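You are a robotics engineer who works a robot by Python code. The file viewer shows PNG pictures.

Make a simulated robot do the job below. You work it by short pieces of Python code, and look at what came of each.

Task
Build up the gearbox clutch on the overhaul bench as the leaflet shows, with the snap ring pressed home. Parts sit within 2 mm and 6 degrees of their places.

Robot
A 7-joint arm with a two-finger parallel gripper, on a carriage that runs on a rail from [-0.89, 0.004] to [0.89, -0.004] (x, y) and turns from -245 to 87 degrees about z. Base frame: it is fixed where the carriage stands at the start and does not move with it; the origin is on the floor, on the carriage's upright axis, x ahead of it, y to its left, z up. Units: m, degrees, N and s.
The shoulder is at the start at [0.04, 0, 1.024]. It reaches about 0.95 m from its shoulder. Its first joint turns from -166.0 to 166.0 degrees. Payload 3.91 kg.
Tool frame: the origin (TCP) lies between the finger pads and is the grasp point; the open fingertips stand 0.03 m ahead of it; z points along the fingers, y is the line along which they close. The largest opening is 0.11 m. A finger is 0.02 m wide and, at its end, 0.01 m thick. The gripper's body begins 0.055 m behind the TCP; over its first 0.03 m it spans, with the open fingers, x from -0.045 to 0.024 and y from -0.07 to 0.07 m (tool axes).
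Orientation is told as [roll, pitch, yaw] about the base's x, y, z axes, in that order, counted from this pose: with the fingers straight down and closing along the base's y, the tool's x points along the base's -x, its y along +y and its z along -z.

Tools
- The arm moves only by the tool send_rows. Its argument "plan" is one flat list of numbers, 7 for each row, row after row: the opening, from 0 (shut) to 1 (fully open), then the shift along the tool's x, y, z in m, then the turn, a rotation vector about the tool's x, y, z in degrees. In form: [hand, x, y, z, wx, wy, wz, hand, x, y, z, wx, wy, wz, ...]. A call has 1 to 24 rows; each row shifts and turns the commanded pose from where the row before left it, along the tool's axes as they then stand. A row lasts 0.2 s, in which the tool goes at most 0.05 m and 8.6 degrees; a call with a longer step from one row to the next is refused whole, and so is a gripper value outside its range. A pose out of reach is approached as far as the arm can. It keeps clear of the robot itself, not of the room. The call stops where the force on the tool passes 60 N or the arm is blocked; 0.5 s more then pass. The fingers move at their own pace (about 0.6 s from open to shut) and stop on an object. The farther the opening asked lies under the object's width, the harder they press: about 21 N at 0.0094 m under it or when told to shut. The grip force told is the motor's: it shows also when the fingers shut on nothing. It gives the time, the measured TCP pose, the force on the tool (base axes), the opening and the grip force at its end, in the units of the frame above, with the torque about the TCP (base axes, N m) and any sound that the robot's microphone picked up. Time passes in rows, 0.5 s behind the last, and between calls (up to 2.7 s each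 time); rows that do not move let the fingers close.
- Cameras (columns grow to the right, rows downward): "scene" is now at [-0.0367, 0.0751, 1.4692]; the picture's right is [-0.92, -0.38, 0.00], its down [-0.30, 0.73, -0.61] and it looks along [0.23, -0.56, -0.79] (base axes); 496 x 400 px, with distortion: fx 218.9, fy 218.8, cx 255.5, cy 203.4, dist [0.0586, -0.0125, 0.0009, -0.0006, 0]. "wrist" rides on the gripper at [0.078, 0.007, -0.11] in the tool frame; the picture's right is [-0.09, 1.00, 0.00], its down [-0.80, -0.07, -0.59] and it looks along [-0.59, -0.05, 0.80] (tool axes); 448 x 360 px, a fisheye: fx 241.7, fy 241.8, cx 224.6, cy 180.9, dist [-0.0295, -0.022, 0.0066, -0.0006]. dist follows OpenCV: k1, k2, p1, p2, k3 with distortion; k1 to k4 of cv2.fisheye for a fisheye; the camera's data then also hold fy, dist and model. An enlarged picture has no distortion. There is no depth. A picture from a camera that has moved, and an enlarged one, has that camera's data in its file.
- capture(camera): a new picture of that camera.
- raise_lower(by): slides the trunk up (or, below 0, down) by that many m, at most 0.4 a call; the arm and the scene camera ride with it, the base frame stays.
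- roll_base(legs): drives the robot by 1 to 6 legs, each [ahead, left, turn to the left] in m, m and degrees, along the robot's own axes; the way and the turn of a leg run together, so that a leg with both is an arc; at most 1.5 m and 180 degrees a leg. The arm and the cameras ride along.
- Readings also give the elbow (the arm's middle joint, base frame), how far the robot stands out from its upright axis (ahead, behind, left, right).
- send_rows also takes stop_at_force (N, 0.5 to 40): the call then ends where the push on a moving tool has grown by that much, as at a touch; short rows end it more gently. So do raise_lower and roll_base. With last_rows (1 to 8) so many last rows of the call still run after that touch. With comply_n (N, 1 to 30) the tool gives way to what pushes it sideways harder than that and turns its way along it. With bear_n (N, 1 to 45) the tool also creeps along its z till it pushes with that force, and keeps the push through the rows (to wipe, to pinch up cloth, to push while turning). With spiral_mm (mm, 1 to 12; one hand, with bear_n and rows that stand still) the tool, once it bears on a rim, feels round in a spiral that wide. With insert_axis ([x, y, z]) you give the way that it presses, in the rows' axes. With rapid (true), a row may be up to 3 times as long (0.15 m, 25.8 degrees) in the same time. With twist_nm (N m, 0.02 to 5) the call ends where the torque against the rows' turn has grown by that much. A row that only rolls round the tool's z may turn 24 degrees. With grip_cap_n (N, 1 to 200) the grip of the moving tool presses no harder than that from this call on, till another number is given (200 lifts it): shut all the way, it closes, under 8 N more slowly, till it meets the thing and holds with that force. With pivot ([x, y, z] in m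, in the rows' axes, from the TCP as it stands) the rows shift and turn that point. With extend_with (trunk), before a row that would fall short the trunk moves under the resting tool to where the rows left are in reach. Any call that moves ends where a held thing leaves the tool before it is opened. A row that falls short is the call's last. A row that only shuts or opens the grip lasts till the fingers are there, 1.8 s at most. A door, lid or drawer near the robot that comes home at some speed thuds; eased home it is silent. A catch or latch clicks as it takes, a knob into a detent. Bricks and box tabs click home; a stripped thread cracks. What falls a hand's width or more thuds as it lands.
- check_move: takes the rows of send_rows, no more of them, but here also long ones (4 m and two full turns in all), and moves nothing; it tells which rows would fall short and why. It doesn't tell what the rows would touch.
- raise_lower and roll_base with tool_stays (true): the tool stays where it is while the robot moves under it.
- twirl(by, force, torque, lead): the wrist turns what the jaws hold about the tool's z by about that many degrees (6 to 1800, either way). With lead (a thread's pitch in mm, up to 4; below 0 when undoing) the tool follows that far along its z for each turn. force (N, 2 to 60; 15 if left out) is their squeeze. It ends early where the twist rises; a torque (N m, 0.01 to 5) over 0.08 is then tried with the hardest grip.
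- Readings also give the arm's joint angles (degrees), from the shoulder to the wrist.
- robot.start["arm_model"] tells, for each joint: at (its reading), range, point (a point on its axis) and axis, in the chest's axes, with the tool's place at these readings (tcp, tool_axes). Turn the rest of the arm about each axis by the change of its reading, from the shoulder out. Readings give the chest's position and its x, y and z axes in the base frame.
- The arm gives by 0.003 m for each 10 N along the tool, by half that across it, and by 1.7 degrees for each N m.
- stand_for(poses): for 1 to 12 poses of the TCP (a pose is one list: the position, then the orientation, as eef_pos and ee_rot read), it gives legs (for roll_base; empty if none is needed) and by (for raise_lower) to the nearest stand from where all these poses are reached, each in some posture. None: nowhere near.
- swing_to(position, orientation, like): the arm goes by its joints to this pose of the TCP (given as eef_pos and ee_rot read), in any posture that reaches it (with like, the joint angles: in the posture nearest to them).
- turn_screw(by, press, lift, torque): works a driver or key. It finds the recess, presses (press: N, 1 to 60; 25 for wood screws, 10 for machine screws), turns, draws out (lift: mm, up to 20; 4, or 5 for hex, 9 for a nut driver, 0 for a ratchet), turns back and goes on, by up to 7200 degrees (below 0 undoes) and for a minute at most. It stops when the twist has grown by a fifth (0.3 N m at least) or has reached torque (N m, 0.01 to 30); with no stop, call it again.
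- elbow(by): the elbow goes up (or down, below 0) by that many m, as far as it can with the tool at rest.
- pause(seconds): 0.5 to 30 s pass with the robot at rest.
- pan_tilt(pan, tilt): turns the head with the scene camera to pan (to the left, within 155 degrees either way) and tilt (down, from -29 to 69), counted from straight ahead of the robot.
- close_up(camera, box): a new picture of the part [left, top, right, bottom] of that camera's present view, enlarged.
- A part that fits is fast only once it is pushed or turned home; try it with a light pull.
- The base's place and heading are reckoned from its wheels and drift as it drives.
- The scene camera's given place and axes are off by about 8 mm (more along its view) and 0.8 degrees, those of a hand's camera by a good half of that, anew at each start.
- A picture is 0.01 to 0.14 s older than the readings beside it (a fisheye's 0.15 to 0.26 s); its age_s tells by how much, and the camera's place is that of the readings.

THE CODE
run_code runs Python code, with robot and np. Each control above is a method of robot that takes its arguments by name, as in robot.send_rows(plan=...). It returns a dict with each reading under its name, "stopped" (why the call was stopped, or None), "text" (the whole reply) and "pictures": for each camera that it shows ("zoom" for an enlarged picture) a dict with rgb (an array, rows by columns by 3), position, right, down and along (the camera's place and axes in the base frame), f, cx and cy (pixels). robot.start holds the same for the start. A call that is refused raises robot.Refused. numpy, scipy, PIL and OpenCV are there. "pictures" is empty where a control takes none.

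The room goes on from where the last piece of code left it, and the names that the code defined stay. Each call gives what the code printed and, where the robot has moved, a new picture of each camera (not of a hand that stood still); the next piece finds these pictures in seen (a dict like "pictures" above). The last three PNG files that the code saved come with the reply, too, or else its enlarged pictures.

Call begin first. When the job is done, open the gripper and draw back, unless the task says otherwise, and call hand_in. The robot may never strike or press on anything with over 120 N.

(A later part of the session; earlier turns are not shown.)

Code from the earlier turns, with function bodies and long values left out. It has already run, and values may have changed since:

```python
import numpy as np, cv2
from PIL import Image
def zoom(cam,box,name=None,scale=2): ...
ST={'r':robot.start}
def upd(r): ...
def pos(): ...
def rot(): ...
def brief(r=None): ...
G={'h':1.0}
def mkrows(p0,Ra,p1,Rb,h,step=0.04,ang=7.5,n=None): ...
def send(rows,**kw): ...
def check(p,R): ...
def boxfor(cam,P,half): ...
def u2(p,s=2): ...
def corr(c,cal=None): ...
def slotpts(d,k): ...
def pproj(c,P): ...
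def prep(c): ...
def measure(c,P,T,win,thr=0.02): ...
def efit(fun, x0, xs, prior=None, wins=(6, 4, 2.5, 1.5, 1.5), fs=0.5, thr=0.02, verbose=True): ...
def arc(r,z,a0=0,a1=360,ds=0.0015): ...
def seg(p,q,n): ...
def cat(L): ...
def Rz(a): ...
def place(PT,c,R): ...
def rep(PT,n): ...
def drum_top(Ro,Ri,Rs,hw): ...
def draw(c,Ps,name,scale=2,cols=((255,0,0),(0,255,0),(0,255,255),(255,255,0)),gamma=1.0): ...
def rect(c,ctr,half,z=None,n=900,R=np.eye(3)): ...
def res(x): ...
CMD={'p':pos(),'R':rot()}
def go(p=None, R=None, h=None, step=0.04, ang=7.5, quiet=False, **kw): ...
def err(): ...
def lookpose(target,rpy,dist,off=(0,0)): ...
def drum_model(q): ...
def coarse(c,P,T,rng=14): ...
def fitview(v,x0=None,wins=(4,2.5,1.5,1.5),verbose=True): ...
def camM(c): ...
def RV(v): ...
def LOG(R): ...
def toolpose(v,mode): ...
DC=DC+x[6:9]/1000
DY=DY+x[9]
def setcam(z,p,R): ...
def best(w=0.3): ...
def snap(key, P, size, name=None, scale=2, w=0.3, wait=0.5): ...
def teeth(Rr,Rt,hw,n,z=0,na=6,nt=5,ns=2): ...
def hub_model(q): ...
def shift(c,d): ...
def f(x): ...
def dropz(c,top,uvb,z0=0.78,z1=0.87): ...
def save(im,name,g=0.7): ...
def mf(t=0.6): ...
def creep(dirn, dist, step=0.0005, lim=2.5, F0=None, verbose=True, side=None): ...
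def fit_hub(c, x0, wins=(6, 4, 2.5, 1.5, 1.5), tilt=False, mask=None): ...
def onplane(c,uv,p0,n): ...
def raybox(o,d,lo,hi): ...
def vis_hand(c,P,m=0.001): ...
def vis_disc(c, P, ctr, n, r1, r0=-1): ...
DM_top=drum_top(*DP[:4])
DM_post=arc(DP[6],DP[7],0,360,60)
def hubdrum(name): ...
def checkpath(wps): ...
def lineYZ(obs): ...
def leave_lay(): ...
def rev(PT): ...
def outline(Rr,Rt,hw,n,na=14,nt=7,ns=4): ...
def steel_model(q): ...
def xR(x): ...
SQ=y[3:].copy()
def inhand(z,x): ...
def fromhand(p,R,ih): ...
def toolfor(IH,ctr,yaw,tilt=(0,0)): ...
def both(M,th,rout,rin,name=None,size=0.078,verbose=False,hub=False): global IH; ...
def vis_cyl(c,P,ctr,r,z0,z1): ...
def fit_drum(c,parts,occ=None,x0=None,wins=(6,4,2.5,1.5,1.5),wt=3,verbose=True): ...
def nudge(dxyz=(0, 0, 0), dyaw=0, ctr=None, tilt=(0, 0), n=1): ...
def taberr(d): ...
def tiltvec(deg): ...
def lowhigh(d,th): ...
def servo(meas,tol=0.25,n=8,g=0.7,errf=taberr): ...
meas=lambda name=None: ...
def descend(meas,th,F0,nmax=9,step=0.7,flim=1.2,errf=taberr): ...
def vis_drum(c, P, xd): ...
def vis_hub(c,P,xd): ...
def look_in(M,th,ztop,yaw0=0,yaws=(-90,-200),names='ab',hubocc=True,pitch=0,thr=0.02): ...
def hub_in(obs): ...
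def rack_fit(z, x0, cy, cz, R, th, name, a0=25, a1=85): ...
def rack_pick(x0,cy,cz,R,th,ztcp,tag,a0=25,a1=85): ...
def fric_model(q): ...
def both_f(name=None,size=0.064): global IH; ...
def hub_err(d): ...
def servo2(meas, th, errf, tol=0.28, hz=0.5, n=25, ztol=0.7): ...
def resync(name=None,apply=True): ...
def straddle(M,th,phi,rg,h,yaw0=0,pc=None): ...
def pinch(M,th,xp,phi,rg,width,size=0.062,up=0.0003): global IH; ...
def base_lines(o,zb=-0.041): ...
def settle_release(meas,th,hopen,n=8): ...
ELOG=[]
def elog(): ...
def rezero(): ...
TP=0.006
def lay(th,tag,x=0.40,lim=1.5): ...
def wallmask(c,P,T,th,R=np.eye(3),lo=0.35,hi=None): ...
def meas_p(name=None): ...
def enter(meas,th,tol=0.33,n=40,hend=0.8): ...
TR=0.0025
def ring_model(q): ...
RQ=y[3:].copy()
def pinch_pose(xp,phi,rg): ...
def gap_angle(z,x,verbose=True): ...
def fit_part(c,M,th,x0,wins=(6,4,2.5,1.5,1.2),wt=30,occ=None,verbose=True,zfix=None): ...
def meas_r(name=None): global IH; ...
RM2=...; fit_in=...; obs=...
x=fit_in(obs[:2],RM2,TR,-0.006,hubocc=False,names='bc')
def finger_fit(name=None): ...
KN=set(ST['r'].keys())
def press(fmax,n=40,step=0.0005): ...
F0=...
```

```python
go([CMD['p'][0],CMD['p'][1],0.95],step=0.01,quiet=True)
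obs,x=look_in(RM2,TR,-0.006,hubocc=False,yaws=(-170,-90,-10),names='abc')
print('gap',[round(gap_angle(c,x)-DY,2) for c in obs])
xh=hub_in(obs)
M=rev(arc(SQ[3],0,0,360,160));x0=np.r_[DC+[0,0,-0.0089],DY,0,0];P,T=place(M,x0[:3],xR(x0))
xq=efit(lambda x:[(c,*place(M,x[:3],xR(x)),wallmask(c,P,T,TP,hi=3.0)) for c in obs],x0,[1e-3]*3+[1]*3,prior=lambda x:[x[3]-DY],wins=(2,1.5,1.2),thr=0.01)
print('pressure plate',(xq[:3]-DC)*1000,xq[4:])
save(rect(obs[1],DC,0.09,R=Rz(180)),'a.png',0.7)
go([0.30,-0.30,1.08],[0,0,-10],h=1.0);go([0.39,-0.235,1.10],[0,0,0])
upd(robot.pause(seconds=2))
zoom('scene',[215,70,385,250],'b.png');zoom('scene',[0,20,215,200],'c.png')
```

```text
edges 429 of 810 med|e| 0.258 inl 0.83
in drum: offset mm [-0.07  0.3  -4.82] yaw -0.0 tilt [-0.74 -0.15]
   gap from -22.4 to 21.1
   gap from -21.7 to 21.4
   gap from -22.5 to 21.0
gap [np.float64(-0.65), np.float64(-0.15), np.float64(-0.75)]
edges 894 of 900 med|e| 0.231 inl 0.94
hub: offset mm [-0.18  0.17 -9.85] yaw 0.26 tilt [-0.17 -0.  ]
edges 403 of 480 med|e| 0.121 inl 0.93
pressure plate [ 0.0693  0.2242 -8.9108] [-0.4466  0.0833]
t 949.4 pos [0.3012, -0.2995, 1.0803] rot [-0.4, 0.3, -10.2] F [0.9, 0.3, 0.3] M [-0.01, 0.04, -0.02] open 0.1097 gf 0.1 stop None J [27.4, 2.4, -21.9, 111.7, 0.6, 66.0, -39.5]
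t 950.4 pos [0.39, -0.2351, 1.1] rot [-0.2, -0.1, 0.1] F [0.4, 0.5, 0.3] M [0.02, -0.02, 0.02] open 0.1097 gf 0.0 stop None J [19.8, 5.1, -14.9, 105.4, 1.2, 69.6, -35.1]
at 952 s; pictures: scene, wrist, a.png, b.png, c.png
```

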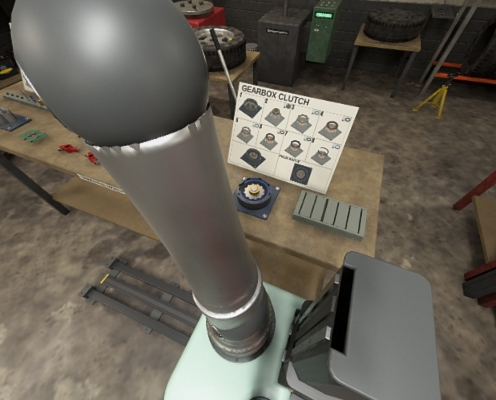

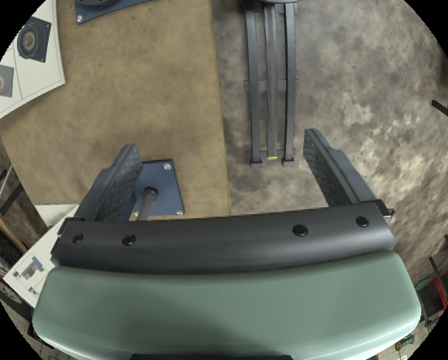

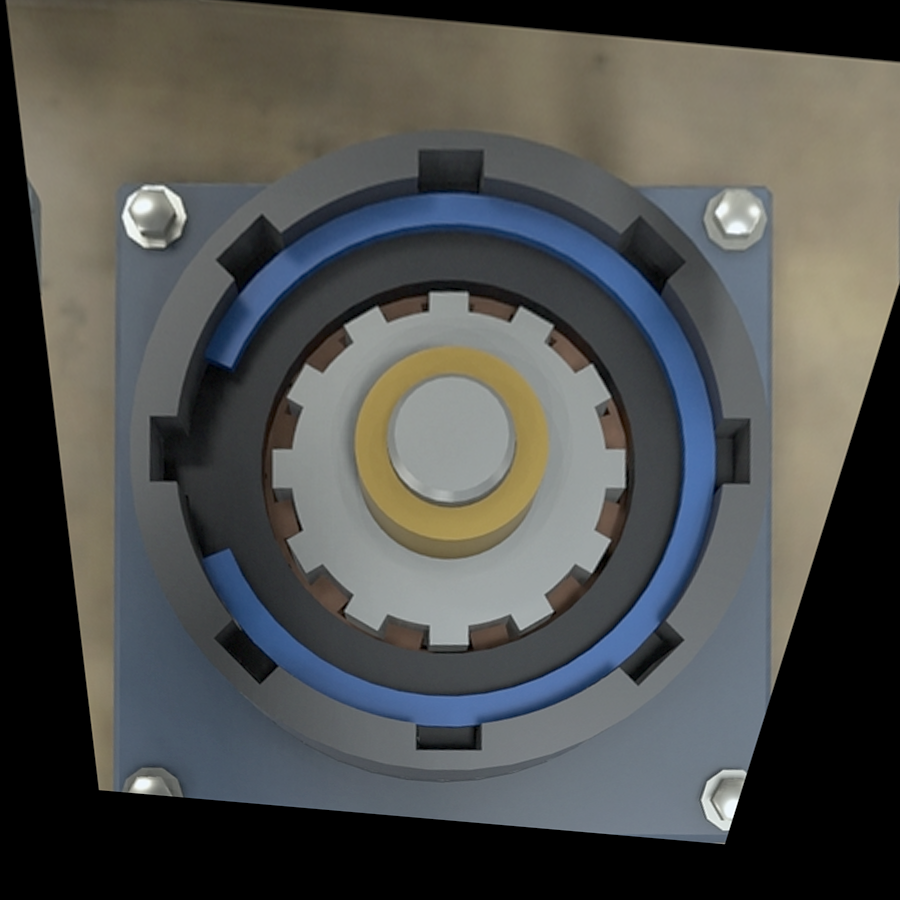

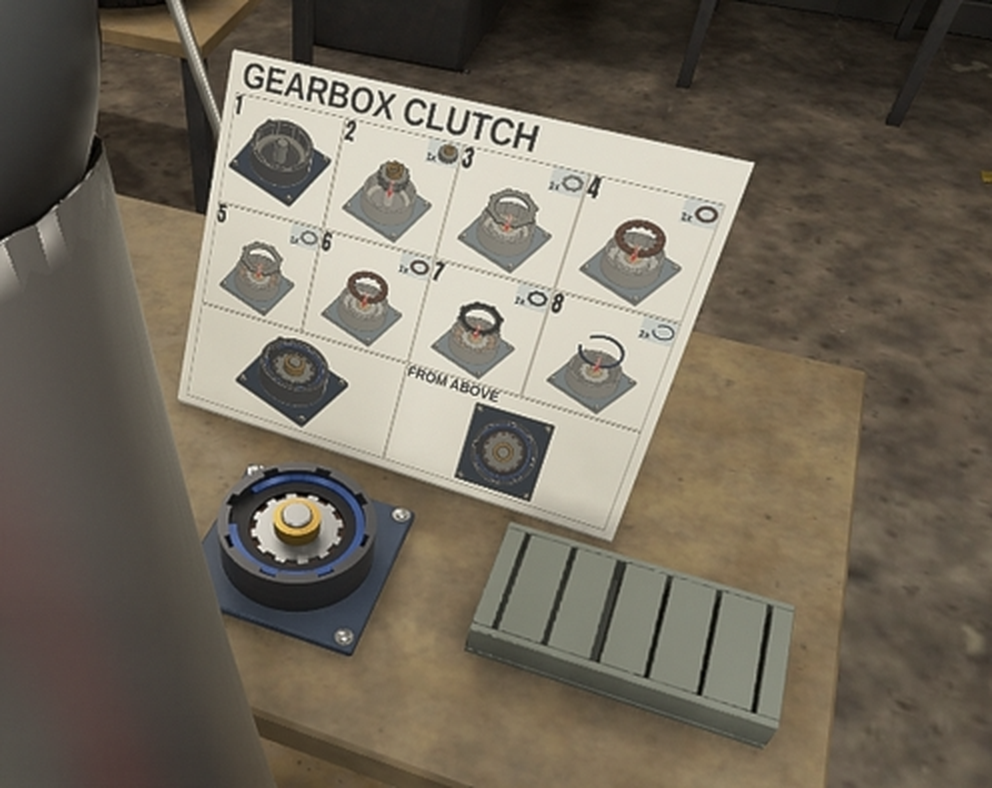

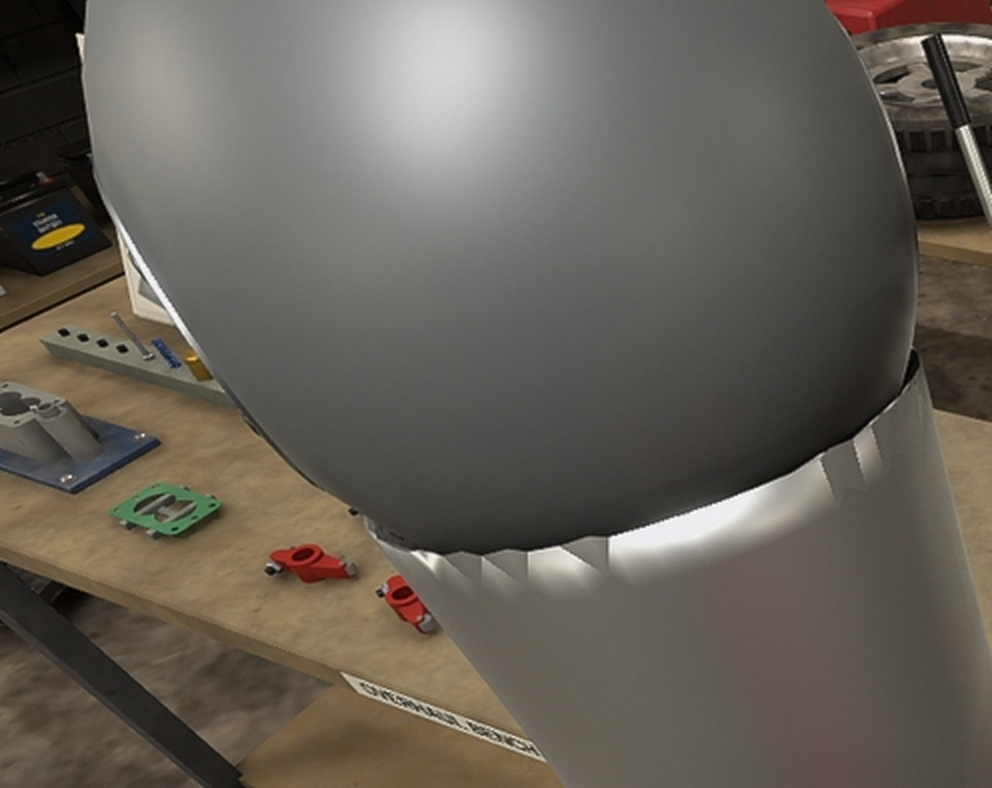

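```python
M=rev(arc(RQ[1],0,25,335,200));x0=np.r_[DC+[0,0,-0.006],DY,0,0];P,T=place(M,x0[:3],xR(x0))
for freeR in (False,True):
    def f(x):
        PT=place(rev(arc(x[6],0,25,335,200)),x[:3],xR(x));return [(c,*PT,wallmask(c,P,T,TR)) for c in obs]
    xq=efit(f,np.r_[x0,RQ[1]],[1e-3]*3+[1]*3+[1e-3],prior=lambda x:[(x[3]-DY)*10,(x[6]-RQ[1])*(1 if freeR else 1e6),x[4]*0.5,x[5]*0.5],wins=(3,2,1.5,1.2))
    print('ring',(xq[:3]-DC)*1000,xq[4:6],xq[6]*1000)
# ring ends, triangulated
ims=[]
for c in obs:
    im=rect(c,DC+[0.048,0,-0.0064],0.03,n=420);ims.append((255*(im/255.)**0.6).astype(np.uint8))
Image.fromarray(np.hstack(ims)).save('a.png')
```

```text
edges 187 of 600 med|e| 0.113 inl 0.95
ring [ 0.0199  0.2856 -7.7493] [2.3796 0.0884] 48.179832230160386
edges 205 of 600 med|e| 0.07 inl 1.0
ring [ 0.0051  0.0073 -5.7086] [-0.007   0.0474] 48.41605115892899
at 952 s; pictures: a.png
```

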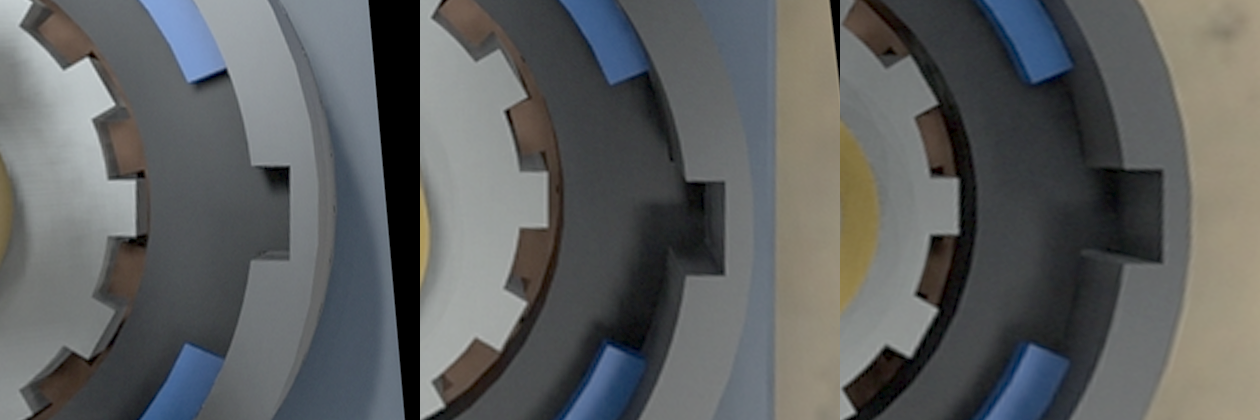

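Request:
hand_in()

```text
Handed in.
```

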